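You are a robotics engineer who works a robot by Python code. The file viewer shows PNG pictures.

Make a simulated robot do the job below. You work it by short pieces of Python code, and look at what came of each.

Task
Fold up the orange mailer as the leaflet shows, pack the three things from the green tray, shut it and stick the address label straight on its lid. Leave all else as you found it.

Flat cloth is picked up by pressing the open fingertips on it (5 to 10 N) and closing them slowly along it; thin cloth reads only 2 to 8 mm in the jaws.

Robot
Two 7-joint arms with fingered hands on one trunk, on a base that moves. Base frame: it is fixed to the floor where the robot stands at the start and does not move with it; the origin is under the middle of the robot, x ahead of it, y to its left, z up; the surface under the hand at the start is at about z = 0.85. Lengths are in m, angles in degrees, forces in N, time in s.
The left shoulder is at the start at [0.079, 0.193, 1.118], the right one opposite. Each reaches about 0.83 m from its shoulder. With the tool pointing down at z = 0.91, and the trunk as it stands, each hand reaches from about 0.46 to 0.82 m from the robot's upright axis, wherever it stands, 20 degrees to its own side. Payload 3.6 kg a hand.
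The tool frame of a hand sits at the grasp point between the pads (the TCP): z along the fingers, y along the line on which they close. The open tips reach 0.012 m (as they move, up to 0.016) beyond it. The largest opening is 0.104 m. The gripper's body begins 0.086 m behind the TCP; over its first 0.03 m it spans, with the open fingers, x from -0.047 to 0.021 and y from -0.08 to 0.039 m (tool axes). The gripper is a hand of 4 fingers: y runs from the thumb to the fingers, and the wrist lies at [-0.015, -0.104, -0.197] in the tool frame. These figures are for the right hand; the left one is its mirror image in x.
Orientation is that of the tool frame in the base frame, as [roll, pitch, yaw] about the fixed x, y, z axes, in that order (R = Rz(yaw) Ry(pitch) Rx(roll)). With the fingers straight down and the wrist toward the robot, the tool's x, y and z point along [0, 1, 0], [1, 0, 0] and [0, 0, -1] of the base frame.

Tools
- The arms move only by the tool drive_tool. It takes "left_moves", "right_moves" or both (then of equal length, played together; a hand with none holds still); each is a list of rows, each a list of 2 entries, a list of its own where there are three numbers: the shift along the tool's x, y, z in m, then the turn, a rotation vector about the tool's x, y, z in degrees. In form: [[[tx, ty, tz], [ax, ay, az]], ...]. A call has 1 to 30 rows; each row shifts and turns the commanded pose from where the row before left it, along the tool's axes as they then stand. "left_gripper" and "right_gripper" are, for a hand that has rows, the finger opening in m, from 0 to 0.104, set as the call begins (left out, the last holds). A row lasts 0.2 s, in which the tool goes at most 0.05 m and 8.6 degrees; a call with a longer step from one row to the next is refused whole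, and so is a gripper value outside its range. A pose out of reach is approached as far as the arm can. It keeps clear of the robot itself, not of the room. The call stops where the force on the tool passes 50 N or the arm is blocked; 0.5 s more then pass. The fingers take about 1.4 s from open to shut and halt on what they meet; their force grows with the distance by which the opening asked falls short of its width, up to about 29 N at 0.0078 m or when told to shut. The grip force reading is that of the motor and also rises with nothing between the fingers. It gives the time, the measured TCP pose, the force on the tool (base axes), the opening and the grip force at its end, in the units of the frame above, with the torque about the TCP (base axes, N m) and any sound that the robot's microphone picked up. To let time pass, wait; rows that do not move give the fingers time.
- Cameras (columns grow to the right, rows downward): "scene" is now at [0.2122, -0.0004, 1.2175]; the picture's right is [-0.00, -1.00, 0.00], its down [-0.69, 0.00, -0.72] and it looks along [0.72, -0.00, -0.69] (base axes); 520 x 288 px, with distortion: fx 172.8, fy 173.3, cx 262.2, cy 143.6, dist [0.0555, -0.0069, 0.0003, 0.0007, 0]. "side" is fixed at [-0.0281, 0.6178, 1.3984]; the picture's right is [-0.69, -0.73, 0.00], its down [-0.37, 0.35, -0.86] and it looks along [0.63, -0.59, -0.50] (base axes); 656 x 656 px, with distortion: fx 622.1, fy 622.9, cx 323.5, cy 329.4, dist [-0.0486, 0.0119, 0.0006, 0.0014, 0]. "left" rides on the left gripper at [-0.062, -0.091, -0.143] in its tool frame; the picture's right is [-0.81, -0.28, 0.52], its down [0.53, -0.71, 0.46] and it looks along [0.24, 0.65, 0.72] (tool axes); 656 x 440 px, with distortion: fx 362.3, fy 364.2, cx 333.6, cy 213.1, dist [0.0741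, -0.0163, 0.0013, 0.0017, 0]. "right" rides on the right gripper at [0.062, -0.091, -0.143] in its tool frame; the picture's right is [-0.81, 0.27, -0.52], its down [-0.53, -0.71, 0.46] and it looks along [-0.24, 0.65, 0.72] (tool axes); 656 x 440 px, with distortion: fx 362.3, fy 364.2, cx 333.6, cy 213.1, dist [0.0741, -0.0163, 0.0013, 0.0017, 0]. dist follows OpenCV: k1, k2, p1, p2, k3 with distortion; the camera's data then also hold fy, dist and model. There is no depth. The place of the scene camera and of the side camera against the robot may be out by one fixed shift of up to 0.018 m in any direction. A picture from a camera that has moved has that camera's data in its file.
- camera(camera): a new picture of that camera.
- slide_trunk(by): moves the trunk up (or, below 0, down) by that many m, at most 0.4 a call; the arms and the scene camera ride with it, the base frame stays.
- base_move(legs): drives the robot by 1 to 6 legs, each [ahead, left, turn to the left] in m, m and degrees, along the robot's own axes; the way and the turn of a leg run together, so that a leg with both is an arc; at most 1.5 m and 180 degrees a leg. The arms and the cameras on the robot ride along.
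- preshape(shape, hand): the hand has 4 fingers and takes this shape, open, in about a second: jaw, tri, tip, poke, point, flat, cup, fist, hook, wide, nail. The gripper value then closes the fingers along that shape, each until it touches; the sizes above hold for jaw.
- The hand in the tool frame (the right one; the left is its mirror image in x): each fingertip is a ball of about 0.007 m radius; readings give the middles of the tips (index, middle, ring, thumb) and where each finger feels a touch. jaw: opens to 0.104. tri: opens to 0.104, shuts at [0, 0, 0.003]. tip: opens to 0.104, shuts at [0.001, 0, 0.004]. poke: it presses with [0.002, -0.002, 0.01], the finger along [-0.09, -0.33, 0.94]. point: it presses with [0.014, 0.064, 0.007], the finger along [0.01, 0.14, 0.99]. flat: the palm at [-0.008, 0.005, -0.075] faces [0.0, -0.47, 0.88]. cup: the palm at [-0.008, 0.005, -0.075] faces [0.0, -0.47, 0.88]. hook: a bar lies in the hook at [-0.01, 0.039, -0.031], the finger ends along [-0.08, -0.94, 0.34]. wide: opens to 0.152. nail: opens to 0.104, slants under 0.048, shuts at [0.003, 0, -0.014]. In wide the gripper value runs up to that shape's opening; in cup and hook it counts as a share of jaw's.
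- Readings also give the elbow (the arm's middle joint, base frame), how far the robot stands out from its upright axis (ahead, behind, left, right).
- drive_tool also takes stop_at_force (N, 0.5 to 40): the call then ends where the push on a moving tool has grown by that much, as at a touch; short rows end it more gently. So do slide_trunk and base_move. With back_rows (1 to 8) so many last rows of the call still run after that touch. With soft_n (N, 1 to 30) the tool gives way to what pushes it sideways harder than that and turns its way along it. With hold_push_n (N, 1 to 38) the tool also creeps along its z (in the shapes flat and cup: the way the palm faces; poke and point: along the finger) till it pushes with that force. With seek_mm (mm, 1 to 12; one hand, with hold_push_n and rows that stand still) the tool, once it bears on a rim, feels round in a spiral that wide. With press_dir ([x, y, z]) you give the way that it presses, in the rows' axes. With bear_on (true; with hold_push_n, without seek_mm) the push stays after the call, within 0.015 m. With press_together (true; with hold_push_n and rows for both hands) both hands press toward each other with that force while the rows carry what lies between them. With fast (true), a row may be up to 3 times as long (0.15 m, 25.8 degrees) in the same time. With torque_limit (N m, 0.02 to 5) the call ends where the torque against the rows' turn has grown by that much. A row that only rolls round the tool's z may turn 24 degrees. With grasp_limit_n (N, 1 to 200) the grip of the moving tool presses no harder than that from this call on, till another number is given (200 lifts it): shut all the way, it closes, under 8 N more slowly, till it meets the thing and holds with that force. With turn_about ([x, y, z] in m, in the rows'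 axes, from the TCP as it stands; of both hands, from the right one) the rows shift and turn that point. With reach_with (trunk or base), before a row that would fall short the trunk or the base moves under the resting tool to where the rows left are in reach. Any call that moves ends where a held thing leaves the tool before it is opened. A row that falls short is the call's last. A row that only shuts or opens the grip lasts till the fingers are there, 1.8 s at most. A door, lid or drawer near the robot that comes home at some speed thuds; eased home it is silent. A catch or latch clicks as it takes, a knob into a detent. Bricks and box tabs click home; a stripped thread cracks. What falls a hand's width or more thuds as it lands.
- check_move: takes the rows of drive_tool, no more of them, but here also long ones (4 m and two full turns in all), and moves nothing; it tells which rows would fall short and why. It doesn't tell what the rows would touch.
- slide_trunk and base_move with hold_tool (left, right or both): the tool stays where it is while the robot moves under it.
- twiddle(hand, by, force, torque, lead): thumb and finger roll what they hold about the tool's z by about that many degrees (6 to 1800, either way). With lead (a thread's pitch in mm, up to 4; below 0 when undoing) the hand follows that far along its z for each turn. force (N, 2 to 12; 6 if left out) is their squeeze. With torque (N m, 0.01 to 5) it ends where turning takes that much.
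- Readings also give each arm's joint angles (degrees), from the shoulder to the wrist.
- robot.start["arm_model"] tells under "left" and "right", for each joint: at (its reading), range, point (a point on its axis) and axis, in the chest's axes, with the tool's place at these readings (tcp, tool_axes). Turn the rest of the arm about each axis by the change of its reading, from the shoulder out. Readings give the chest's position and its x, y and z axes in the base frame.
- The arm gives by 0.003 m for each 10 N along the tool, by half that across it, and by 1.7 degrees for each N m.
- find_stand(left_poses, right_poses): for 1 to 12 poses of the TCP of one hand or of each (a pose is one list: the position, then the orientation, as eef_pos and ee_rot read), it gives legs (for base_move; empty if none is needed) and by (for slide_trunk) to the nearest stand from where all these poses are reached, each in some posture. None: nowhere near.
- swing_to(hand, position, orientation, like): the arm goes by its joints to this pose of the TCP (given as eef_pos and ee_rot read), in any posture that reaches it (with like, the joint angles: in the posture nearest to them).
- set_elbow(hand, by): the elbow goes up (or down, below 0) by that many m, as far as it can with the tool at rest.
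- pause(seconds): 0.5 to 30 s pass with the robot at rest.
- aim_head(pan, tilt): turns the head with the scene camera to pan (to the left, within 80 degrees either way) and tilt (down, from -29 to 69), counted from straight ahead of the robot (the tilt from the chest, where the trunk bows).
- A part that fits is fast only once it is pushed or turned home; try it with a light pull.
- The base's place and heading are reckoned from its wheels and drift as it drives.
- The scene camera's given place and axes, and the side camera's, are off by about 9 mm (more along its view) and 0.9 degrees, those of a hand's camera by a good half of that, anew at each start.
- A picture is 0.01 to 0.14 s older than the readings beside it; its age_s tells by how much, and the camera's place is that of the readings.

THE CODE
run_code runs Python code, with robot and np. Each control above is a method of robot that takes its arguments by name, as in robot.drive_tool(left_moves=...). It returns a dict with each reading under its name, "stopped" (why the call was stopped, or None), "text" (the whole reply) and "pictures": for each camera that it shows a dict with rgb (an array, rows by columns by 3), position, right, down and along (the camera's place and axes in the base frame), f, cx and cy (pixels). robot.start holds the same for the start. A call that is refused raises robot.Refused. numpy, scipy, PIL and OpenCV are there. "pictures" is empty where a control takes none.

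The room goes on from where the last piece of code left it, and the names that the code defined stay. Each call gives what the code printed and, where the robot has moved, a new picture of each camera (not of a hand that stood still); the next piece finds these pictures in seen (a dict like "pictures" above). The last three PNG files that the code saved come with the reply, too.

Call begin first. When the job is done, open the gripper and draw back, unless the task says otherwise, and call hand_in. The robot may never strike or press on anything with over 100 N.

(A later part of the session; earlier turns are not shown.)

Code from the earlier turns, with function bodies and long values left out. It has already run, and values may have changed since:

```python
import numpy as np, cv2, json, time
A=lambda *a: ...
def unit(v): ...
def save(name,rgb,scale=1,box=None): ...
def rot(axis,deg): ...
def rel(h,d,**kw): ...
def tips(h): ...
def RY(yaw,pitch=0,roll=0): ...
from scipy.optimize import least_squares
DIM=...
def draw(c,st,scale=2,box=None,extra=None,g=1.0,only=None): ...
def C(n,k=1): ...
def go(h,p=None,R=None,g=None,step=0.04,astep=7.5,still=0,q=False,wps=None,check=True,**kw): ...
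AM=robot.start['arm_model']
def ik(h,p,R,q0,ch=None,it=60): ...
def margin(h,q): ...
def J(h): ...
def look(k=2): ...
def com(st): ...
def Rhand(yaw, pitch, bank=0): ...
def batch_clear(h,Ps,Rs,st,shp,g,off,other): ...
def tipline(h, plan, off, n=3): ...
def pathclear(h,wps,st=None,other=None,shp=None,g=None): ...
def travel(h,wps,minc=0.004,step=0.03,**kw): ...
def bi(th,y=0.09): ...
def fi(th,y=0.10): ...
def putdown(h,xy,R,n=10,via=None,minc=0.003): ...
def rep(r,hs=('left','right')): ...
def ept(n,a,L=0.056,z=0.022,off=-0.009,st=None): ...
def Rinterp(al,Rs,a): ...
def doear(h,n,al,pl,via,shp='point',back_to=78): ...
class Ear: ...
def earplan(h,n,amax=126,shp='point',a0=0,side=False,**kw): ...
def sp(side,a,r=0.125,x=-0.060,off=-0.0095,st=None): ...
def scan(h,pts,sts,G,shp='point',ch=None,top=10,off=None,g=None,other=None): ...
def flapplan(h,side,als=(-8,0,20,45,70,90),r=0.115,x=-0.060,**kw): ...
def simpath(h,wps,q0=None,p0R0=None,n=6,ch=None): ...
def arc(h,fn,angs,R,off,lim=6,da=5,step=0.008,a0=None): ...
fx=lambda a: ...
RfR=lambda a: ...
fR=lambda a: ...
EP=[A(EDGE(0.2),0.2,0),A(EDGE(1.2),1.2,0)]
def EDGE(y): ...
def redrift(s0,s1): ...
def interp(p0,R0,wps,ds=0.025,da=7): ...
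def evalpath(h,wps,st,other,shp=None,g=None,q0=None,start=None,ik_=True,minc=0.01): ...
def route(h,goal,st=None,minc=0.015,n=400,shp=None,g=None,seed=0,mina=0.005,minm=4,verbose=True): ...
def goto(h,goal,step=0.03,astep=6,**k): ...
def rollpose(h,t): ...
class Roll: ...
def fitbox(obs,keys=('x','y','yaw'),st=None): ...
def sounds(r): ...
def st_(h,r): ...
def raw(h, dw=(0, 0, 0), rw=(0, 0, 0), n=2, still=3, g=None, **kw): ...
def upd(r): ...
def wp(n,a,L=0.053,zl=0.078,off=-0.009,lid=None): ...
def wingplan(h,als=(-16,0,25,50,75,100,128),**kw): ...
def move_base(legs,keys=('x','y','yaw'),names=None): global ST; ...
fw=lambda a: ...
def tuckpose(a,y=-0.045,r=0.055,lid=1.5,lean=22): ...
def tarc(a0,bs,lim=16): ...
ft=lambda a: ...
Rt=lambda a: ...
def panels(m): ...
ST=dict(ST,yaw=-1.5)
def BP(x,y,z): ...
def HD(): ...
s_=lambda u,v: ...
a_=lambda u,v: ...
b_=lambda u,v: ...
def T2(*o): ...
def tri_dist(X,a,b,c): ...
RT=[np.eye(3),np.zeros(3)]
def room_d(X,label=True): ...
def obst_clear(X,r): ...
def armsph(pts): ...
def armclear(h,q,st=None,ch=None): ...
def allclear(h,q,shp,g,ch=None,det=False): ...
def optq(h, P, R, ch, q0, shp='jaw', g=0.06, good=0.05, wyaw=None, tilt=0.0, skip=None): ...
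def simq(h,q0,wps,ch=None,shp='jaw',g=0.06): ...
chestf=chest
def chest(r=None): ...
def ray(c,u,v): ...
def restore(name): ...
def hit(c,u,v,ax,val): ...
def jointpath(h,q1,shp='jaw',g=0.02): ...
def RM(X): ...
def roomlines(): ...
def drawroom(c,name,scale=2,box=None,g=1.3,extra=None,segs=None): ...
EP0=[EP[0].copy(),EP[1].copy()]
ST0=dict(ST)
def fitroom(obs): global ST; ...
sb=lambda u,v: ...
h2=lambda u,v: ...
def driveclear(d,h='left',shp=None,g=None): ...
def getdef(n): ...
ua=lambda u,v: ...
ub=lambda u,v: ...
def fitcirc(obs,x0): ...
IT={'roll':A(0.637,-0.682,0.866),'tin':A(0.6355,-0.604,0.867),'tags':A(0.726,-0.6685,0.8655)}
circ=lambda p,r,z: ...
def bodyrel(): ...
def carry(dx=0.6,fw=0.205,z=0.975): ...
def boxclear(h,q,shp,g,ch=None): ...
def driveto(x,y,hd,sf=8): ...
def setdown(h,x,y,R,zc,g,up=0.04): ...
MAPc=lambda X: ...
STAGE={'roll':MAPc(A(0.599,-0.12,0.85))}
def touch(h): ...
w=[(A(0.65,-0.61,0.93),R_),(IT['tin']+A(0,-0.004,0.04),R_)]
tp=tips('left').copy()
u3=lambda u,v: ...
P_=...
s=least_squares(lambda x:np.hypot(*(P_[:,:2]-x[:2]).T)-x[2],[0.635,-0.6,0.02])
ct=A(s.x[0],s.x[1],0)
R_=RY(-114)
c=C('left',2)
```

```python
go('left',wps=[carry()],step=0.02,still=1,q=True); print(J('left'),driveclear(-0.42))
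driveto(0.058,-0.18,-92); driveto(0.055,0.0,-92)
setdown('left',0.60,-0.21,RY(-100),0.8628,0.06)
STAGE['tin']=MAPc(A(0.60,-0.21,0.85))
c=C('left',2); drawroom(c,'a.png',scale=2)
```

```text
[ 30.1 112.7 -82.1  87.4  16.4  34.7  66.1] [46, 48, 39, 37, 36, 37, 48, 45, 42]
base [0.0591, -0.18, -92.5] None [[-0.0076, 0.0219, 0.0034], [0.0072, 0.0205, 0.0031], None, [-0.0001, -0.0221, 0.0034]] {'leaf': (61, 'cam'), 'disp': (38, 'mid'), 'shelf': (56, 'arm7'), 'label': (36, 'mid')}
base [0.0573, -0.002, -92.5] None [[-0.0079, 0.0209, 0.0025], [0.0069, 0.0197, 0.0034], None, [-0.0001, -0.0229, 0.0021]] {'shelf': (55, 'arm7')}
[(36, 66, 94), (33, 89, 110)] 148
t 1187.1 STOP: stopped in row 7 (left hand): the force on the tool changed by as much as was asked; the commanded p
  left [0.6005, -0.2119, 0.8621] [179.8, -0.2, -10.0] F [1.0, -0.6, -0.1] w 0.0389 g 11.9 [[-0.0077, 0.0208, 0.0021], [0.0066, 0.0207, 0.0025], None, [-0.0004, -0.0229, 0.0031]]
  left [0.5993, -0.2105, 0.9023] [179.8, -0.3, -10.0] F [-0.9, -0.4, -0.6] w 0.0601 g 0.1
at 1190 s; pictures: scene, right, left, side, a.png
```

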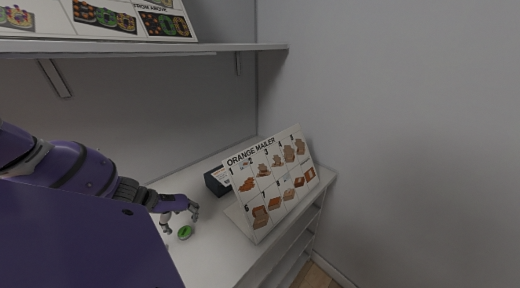

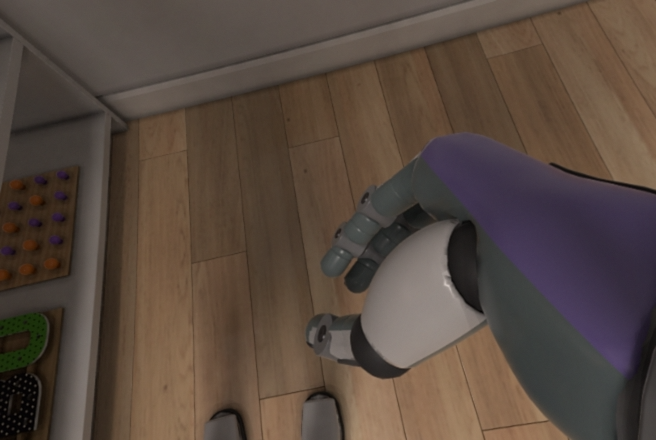

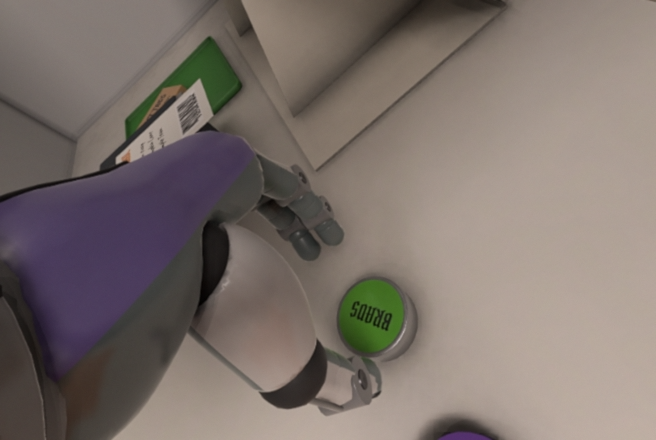

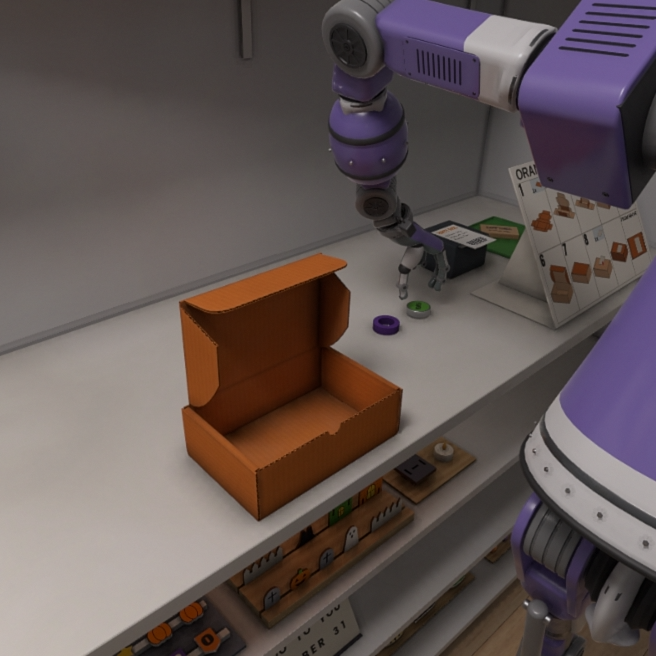

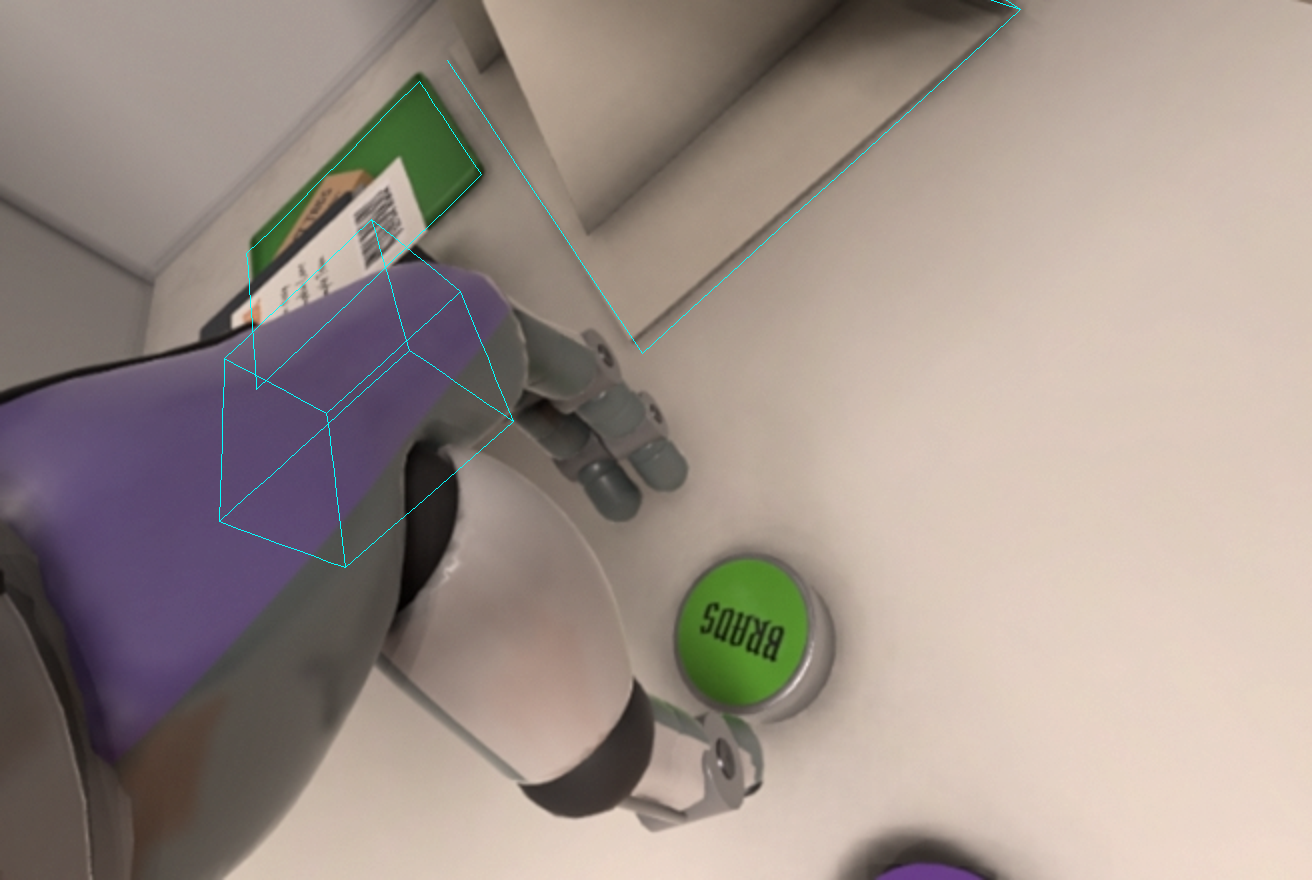

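```python
go('left',wps=[carry()],step=0.025,q=True); print(J('left'),driveclear(0.41))
driveto(0.060,-0.2,-92); driveto(0.059,-0.41,-92)
R_=RY(-52)
w=[(A(0.70,-0.66,0.94),RY(-85)),(IT['tags']+A(0,-0.004,0.045),R_)]; print(simq('left',J('left'),w+[(IT['tags'],R_)],shp='tri',g=0.074))
go('left',wps=w,g=0.076,step=0.02,still=2)
c=C('left',3); tp=tips('left').copy(); tp[:,2]=0.854
rect=lambda p,yw,a,b,z:np.array([A(p[0],p[1],z)+rot([0,0,1],yw)@A(i*a/2,j*b/2,0) for i in(-1,1) for j in (-1,1)])
draw(c,None,3,(200,100,620,440),extra=np.vstack([rect(IT['tags'],-51.8,0.055,0.09,0.8655),tp]),g=1.6).save('a.png'); print(allclear('left',J('left'),None,None,det=True))
```

```text
[ 27.7 112.5 -80.8  86.5  17.9  35.5  65.3] [54, 55, 37, 36, 37, 36, 34, 32, 30]
base [0.0551, -0.2015, -92.6] None None {'leaf': (52, 'cam'), 'disp': (37, 'mid'), 'shelf': (56, 'arm7'), 'label': (36, 'mid')}
base [0.0611, -0.4059, -92.8] None None {'leaf': (52, 'cam'), 'shelf': (58, 'arm7')}
([(36, 64, 50), (42, 62, 46), (22, 46, 60)], array([  78.7517,   96.1623, -125.3199,   77.4477,   17.848 ,   -6.0156,  102.165 ]))
  left [0.7259, -0.674, 0.9102] [180.0, 0.2, 38.2] F [-1.1, 0.0, 0.2] w 0.0746 g 0.0 
{'leaf': (48, 'cam'), 'gus': (78, 'cam')}
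at 1204 s; pictures: scene, right, left, side, a.png
```

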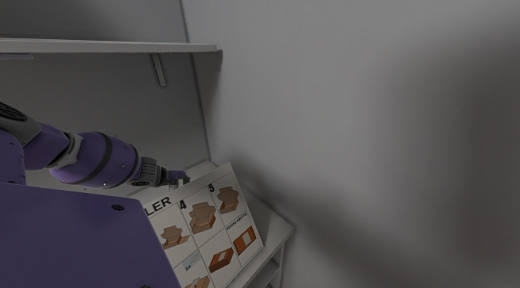

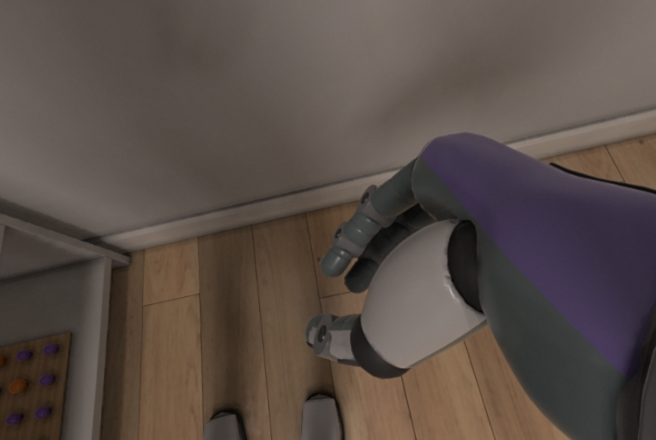

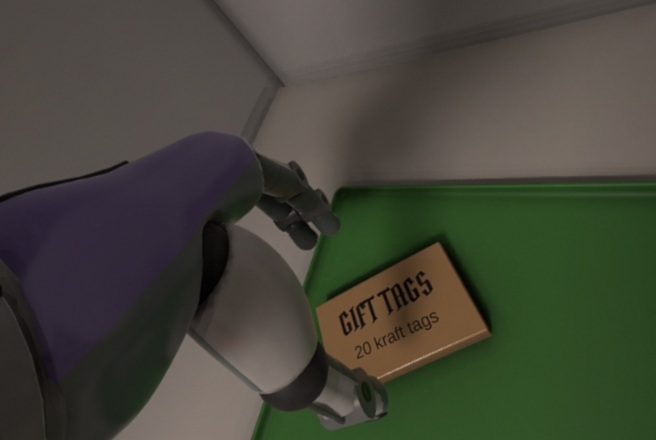

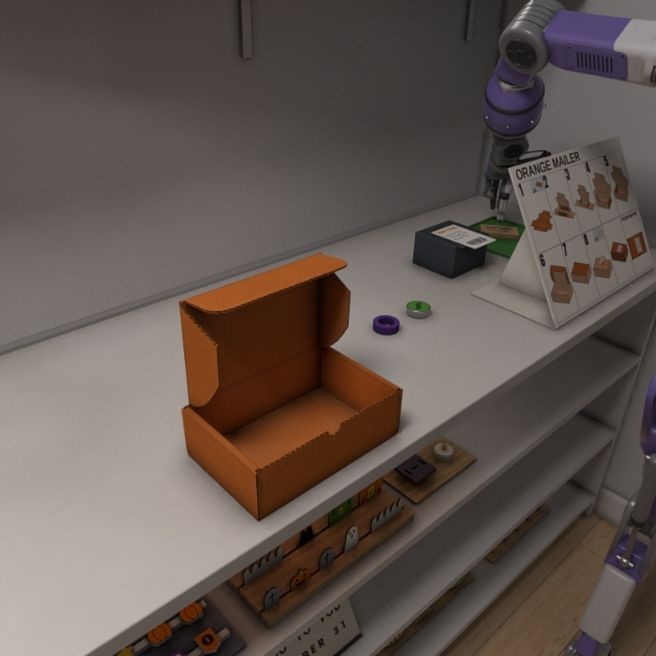

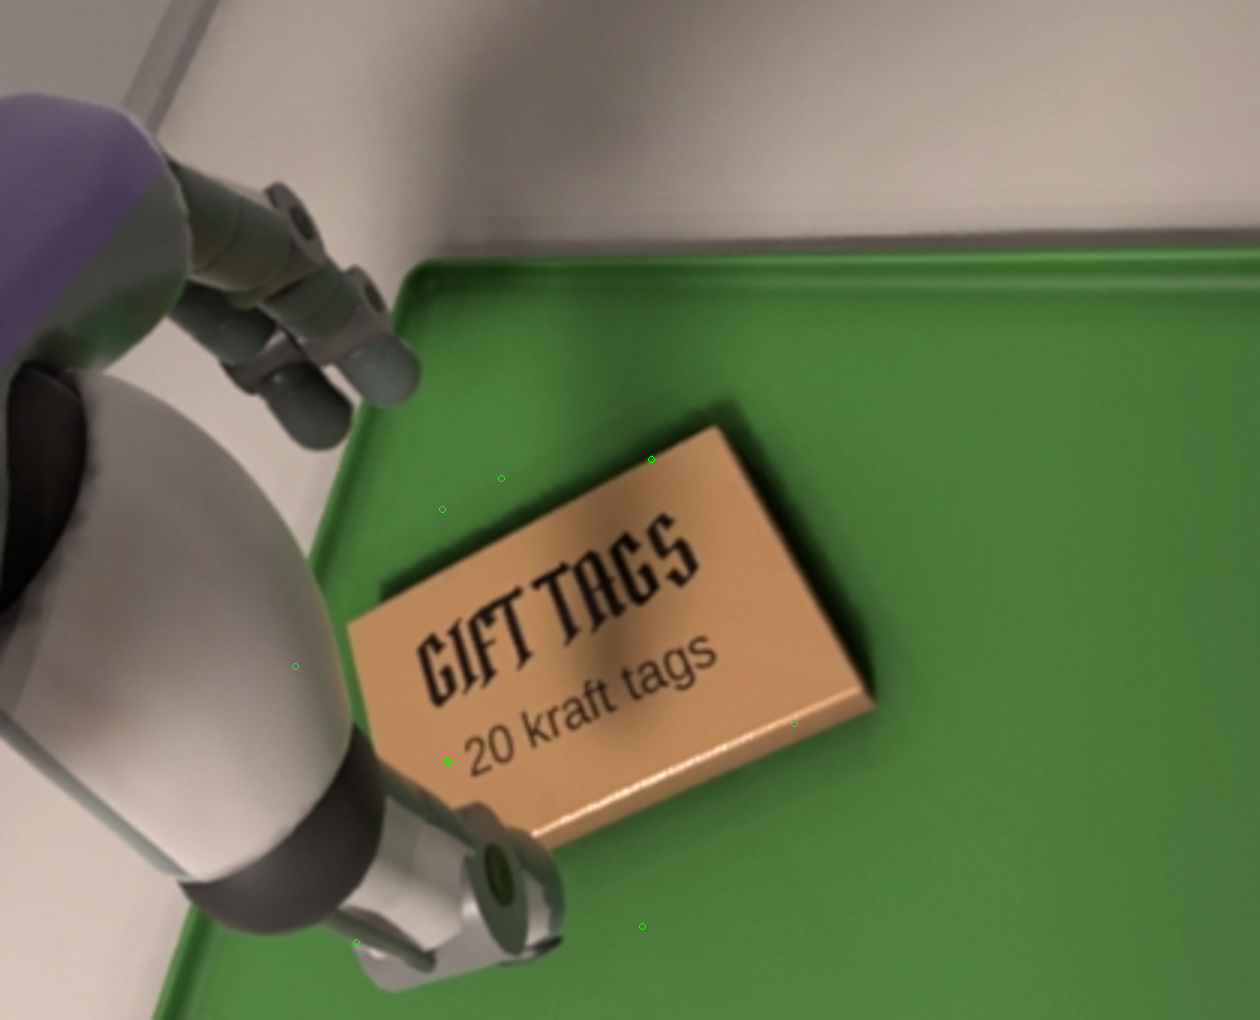

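```python
P_=np.array([hit(c,*u3(*p),2,0.8655) for p in [(347,625),(717,425),(862,686),(535,833)]]); print(P_.round(4))
e=unit(P_[0]-P_[1]); yw=np.degrees(np.arctan2(e[1],e[0]))-90; ct=(P_[0]+P_[2])/2; print(ct.round(4),yw,np.linalg.norm(P_[0]-P_[1]),np.linalg.norm(P_[2]-P_[1]))
print('shift',(ct-IT['tags']).round(4))
RT[1]=RT[1]+A(*(ct-IT['tags'])[:2],0); EP[0]=RM(EP0[0]); EP[1]=RM(EP0[1]); b=RM(A(ST0['x'],ST0['y'],0)); ST=dict(ST,x=b[0],y=b[1])
R_=RY(yw); p_=A(ct[0],ct[1],0.866)
print(simq('left',J('left'),[(p_+A(0,0,0.02),R_),(p_,R_)],shp='tri',g=0.074))
go('left',p_+A(0,0,0.018),R_,step=0.01,q=True)
r=go('left',p_-A(0,0,0.003),R_,step=0.002,stop_at_force=1.5); print(tips('left').round(4))
c=C('left',2); save('a.png',np.clip(c['rgb']*1.6,0,255).astype(np.uint8),3,(200,100,620,440))
```

```text
[[ 0.7682 -0.6732  0.8655]
 [ 0.6961 -0.7263  0.8655]
 [ 0.6643 -0.683   0.8655]
 [ 0.7143 -0.6461  0.8655]]
[ 0.7163 -0.6781  0.8655] -53.64064666981619 0.08956409065894817 0.053713993681044354
shift [-0.0097 -0.0096  0.    ]
([(38, 58, 60), (24, 51, 73)], array([  77.3453,   96.0626, -122.9607,   79.0305,   19.648 ,   -6.8587,   99.0035]))
t 1207.6 STOP: stopped in row 11 (left hand): the force on the tool changed by as much as was asked; the commanded 
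  left [0.7153, -0.6789, 0.8649] [179.8, 0.0, 36.4] F [-1.3, 0.4, 0.2] w 0.0746 g 0.0 
[[ 0.7353 -0.7196  0.8607]
 [ 0.7488 -0.7109  0.8608]
 [ 0.7317 -0.6587  0.92  ]
 [ 0.6872 -0.6418  0.8617]]
at 1208 s; pictures: scene, left, side, a.png
```

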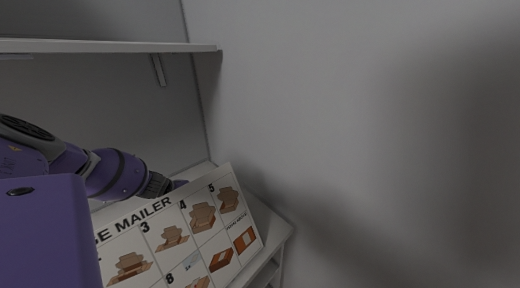

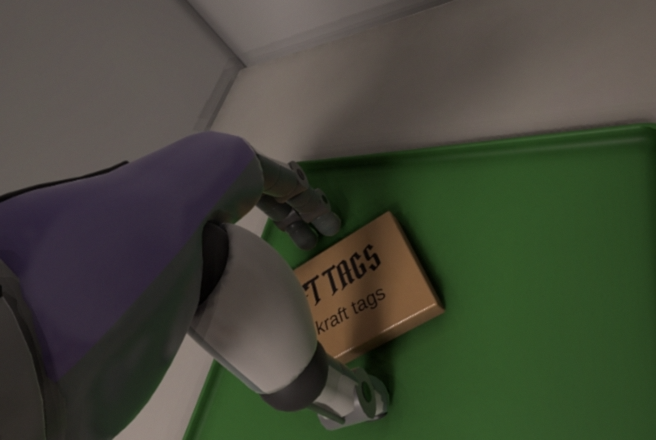

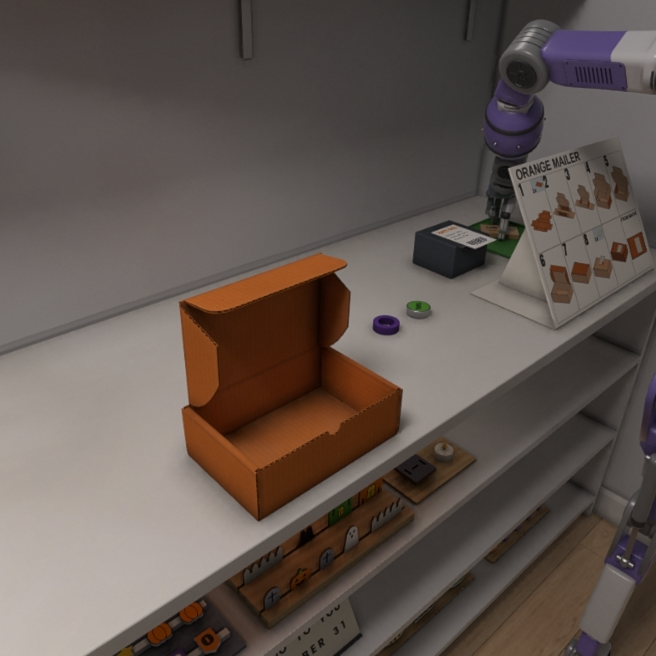

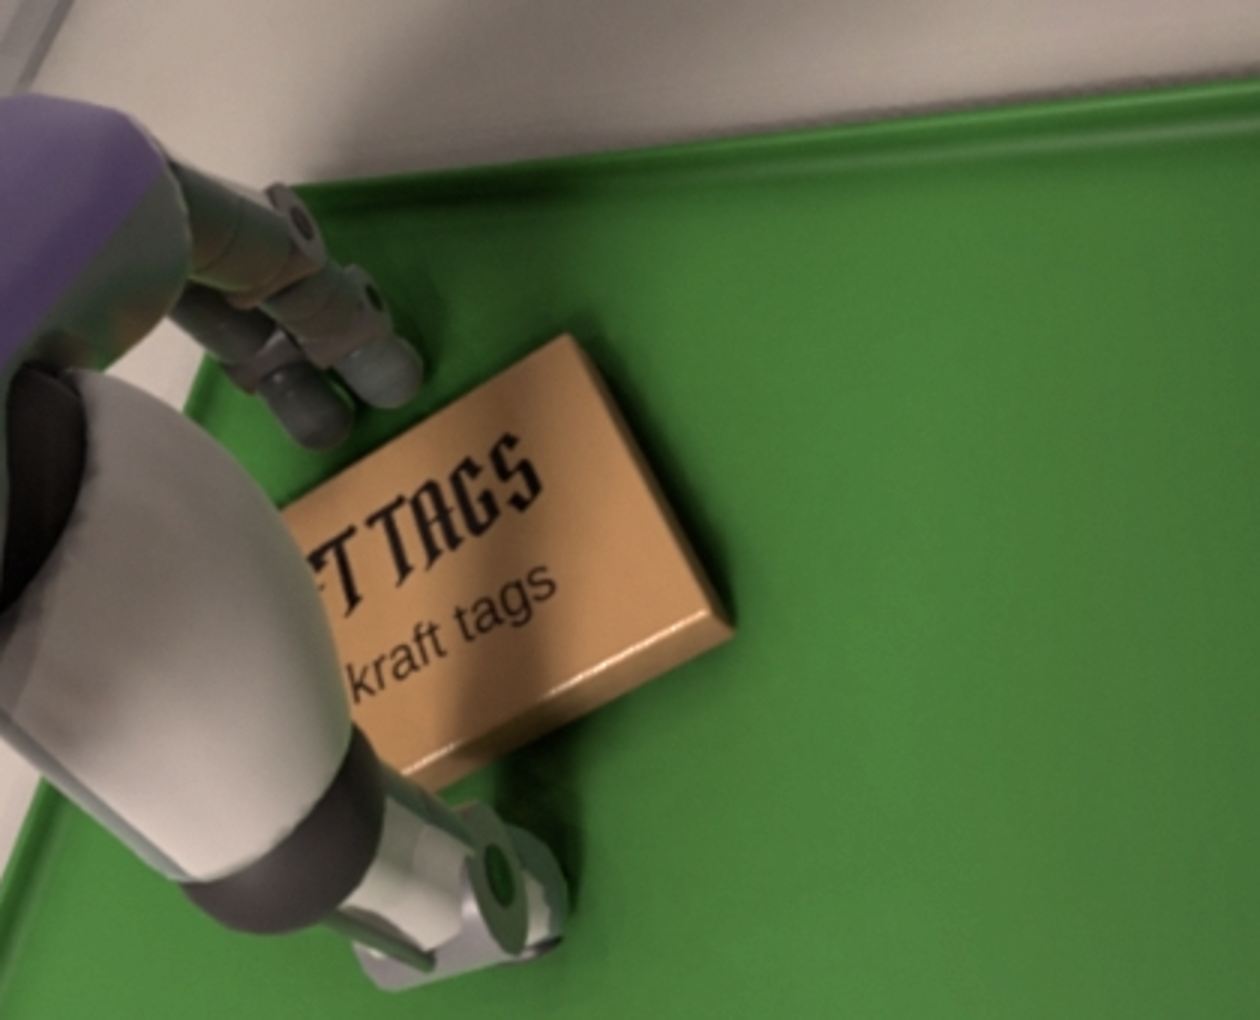

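```python
r=go('left',g=0.0,still=6,grasp_limit_n=10); print(tips('left').round(4))
r=rel('left',(0.0,0.0,0.03),step=0.008,still=2); print(touch('left'))
c=C('left',2); save('a.png',np.clip(c['rgb']*1.6,0,255).astype(np.uint8),3,(200,100,620,440))
```

```text
left [0.7139, -0.6773, 0.8671] [179.9, 0.0, 36.4] F [0.8, 0.3, 2.0] w 0.0489 g 10.0 [[-0.0089, 0.0266, 0.0033], [0.0077, 0.0258, 0.0039], None, [-0.0016, -0.0291, 0.0046]]
[[ 0.7247 -0.7075  0.863 ]
 [ 0.739  -0.6985  0.8629]
 [ 0.73   -0.6581  0.9305]
 [ 0.694  -0.6505  0.864 ]]
  left [0.7154, -0.6778, 0.8949] [179.8, 0.0, 36.4] F [0.2, -0.2, -0.2] w 0.0489 g 10.2 [[-0.0093, 0.0263, 0.0037], [0.0084, 0.0264, 0.0038], None, [-0.0001, -0.0288, 0.0037]]
[[-0.0093, 0.0263, 0.0037], [0.0084, 0.0264, 0.0038], None, [-0.0001, -0.0288, 0.0037]]
at 1211 s; pictures: scene, left, side, a.png
```

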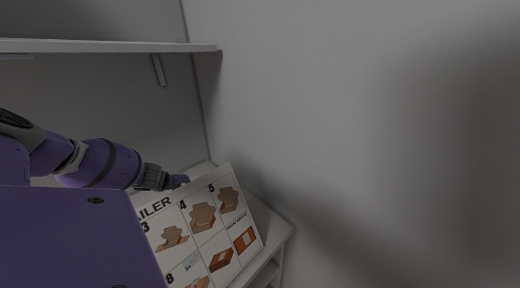

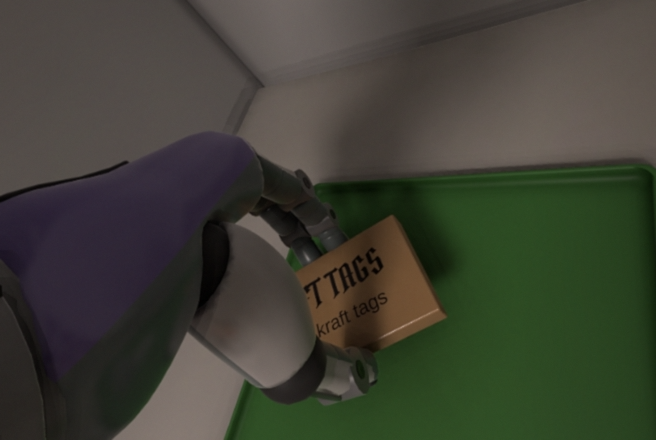

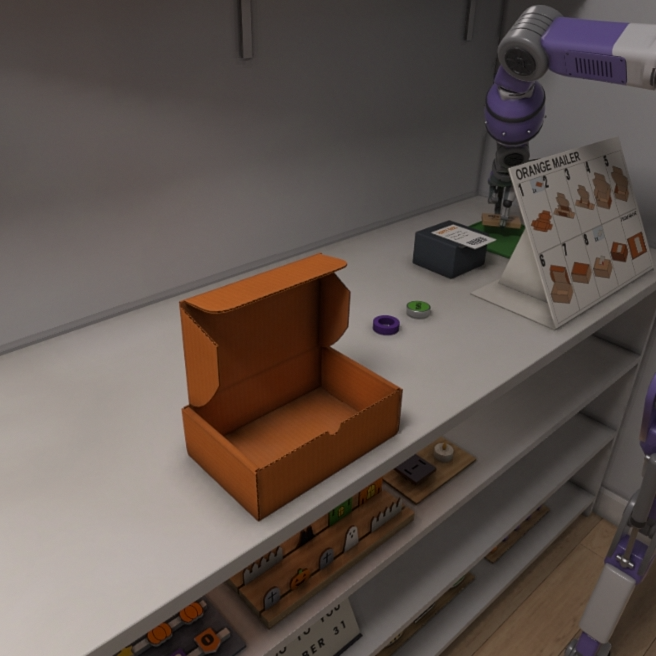

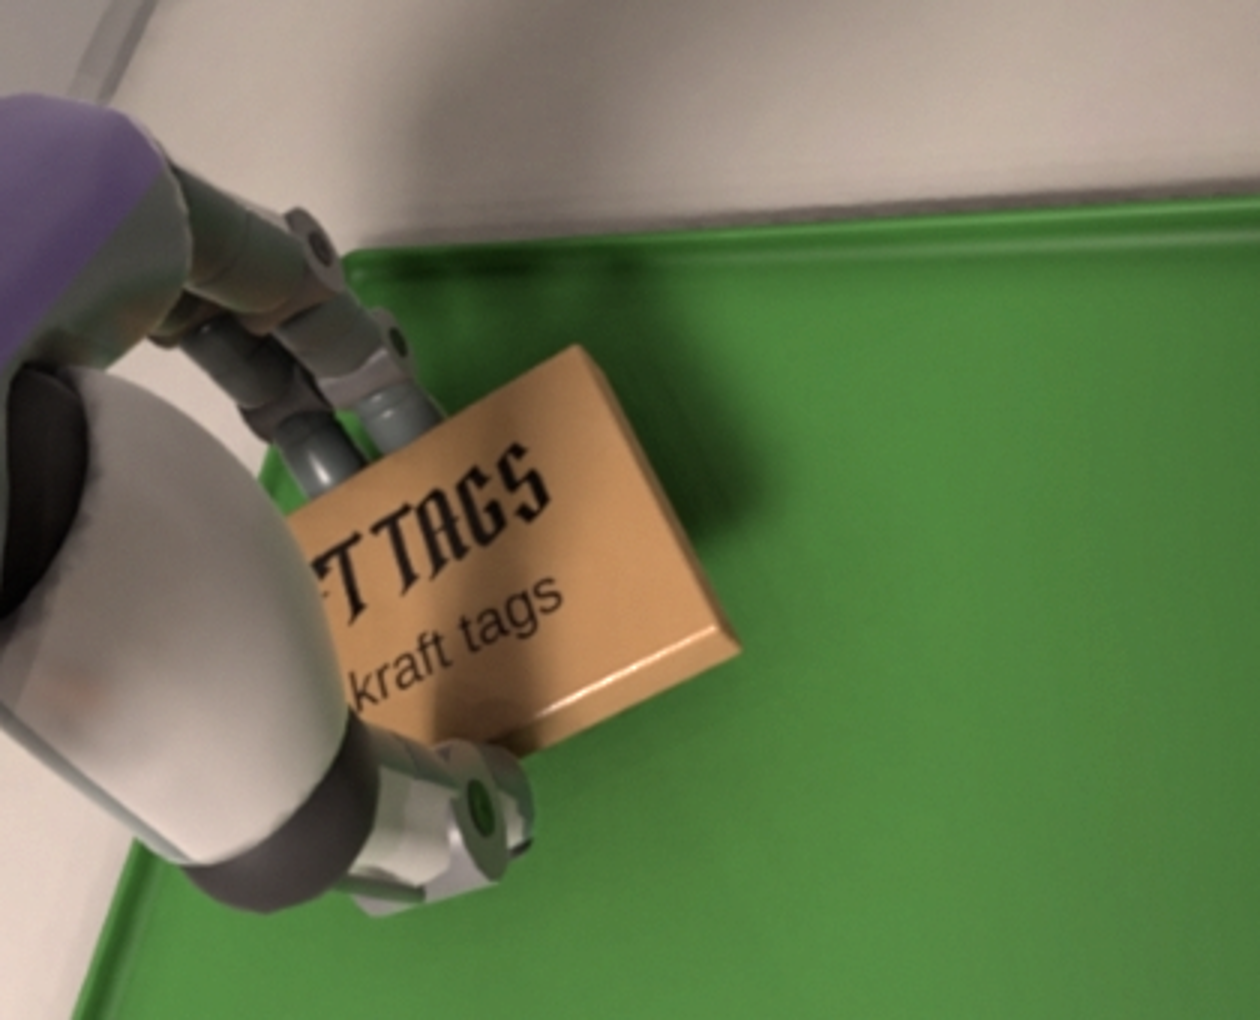

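```python
w=[(A(0.70,-0.66,0.94),RY(-85)),carry(dx=0.597)]; print(simq('left',J('left'),w,shp='tri',g=0.05))
go('left',wps=w,step=0.02,still=1,q=True); print(J('left'),driveclear(-0.42),touch('left'))
print(ST['x'],ST['y'],ST['yaw'],DIM)
ch0=chestf(-0.05,0.1,0,1.127); likeR=A(-80,-35,35,110,-70,-70,0)
print(J('right'),AM['right']['range'])
```

```text
([(41, 67, 53), (34, 54, 57)], array([ 31.1515, 112.9779, -82.9351,  88.049 ,  16.2248,  34.4951,  65.7973]))
[ 33.2 112.9 -84.2  88.1  15.2  34.6  66. ] [55, 51, 40, 39, 38, 38, 34, 31, 28] [[-0.0091, 0.026, 0.004], [0.0079, 0.0259, 0.004], None, [0.0008, -0.0288, 0.0036]]
0.45610847817227823 0.2070454515761528 0.20180987331559375 {'d': np.float64(0.07703091185386525), 'w': np.float64(0.12041640095554701), 'wf': np.float64(0.11738828007866813), 'Hf': np.float64(0.07465013824027562), 'Hb': np.float64(0.0746893253459032), 'El': np.float64(0.07240554058294159), 'e0': 0.0015, 'e1': 0.0705, 'e2': np.float64(0.07112370856467252), 'e3': np.float64(0.05681472155304027), 'e4': np.float64(0.04392134081184618), 'sd': 0.0765, 'Hs': 0.075, 'St': 0.0065, 'Hi': np.float64(0.07365902092853391), 'i0': np.float64(0.07397232808604004), 'i1': np.float64(0.07100133593410561), 'Ll': np.float64(0.15049941125716834), 'wl': np.float64(0.10949556723358977), 'wt': np.float64(0.10489257387919061), 'Lt': np.float64(0.06916942726891795), 'Wg': np.float64(0.06591824589185749), 'g0': 0.066, 'g1': np.float64(0.12028156023692502), 'g2': np.float64(0.144001050275114), 'sl0': np.float64(0.023909771331281957), 'sl1': np.float64(0.054834599841653765), 'sw0': np.float64(0.11166236458287779), 'sw1': np.float64(0.1169711124597327)}
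[-19.7  26.3  -5.7  77.9  73.5 -25.6   2.4] [[-66.0, 170.0], [-23.0, 147.0], [-147.0, 147.0], [2.0, 144.0], [-164.0, 164.0], [-115.0, 115.0], [-172.0, 172.0]]
at 1213 s; pictures: scene, left, side
```

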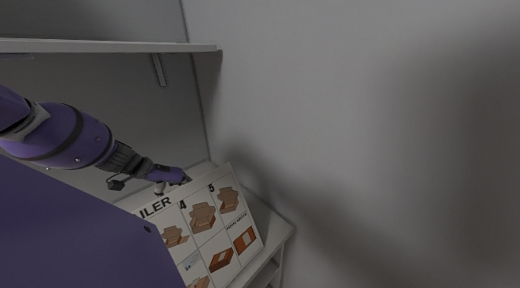

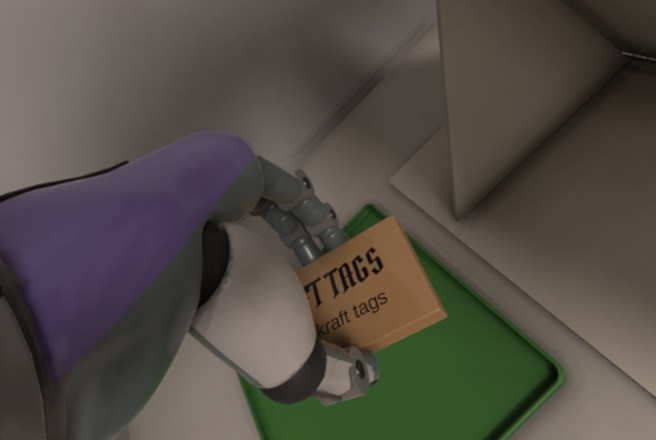

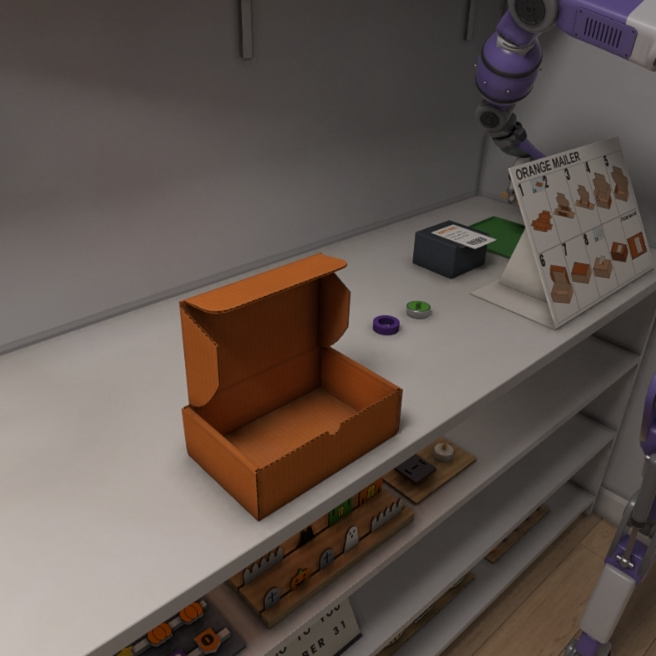

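```python
likeR=A(80,35,-35,110,70,-70,0)
for tx,ty in ((0.68,-0.20),(0.66,-0.28),(0.52,-0.22)):
  for yw in (-40,-55,-70):
    pc,Rc=chest(); ch=(pc+A(-0.012,0.406+0.06,0),Rc)
    o,q=simq('left',J('left'),[(A(tx,ty,0.91),RY(yw)),(A(tx,ty,0.863),RY(yw))],ch=ch,shp='tri',g=0.074)
    res=[]
    for by in (0.1,0.2):
        ch0=chestf(-0.05,by,0,1.127); q2,e=ik('right',A(tx,ty,0.863),RY(yw),likeR,ch=ch0,it=200); res.append((round(e*1000,1),round(margin('right',q2)),round(1000*allclear('right',q2,'tri',0.074,ch0).min())))
    print(tx,ty,yw,o,boxclear('left',q,'tri',0.074,ch),res)
```

```text
0.68 -0.2 -40 [(34, 57, 136), (21, 94, 137)] 121 [(np.float64(0.0), 36, 119), (np.float64(0.2), 33, 119)]
0.68 -0.2 -55 [(35, 57, 130), (13, 94, 130)] 113 [(np.float64(0.1), 33, 117), (np.float64(0.1), 17, 117)]
0.68 -0.2 -70 [(35, 57, 127), (22, 89, 127)] 124 [(np.float64(7.1), 16, 118), (np.float64(17.0), 18, 120)]
0.66 -0.28 -40 [(35, 58, 57), (55, 103, 57)] 161 [(np.float64(0.0), 38, 39), (np.float64(0.1), 25, 39)]
0.66 -0.28 -55 [(35, 58, 51), (53, 98, 51)] 163 [(np.float64(0.0), 33, 37), (np.float64(1.9), 9, 38)]
0.66 -0.28 -70 [(36, 59, 47), (12, 96, 47)] 172 [(np.float64(0.0), 25, 39), (np.float64(17.6), 18, 44)]
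0.52 -0.22 -40 [(20, 61, 112), (12, 103, 118)] 128 [(np.float64(0.0), 14, 101), (np.float64(0.0), 26, 101)]
0.52 -0.22 -55 [(21, 62, 108), (9, 102, 113)] 108 [(np.float64(0.0), 5, 98), (np.float64(0.2), 16, 98)]
0.52 -0.22 -70 [(24, 64, 104), (8, 101, 110)] 95 [(np.float64(0.2), 1, 98), (np.float64(0.1), 7, 98)]
at 1213 s; pictures: none, as the robot has not moved
```

```python
driveto(0.05,-0.18,-92); driveto(0.044,0.06,-92)
c=C('left',1); print('tin,roll expected',RM(STAGE['tin']),RM(STAGE['roll']))
w=[(A(0.685,-0.205,0.92),RY(-35)),(A(0.685,-0.205,0.863),RY(-35))]; print(simq('left',J('left'),w,shp='tri',g=0.05))
go('left',wps=w[:1],step=0.02,still=1)
cs=look(1); draw(cs[2],None,2,extra=np.vstack([circ(RM(STAGE['tin']),0.0225,0.867),circ(RM(STAGE['roll']),0.024,0.865)]),g=1.4).save('a.png')
```

```text
base [0.0514, -0.1804, -93.0] None [[-0.0087, 0.0255, 0.0033], [0.009, 0.0256, 0.0034], None, [-0.0012, -0.0292, 0.0024]] {'leaf': (62, 'cam'), 'disp': (39, 'mid'), 'shelf': (57, 'arm7'), 'label': (38, 'mid')}
base [0.0427, 0.0569, -92.5] None [[-0.0089, 0.0252, 0.0032], [0.0091, 0.0265, 0.0041], None, [0.0004, -0.0294, 0.0032]] {'shelf': (57, 'arm7')}
tin,roll expected [ 0.5903 -0.2196  0.85  ] [ 0.5893 -0.1296  0.85  ]
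([(34, 61, 131), (35, 95, 133)], array([  67.4285,   95.3679, -112.1961,   87.3575,   23.5426,  -25.7023,  111.5182]))
  left [0.685, -0.2058, 0.9207] [-179.9, 0.1, 55.1] F [-0.3, -0.4, -0.1] w 0.0482 g 9.4 [[-0.0085, 0.0262, 0.0042], [0.0083, 0.0253, 0.0042], None, [-0.0002, -0.0295, 0.0031]]
at 1226 s; pictures: scene, right, left, side, a.png
```

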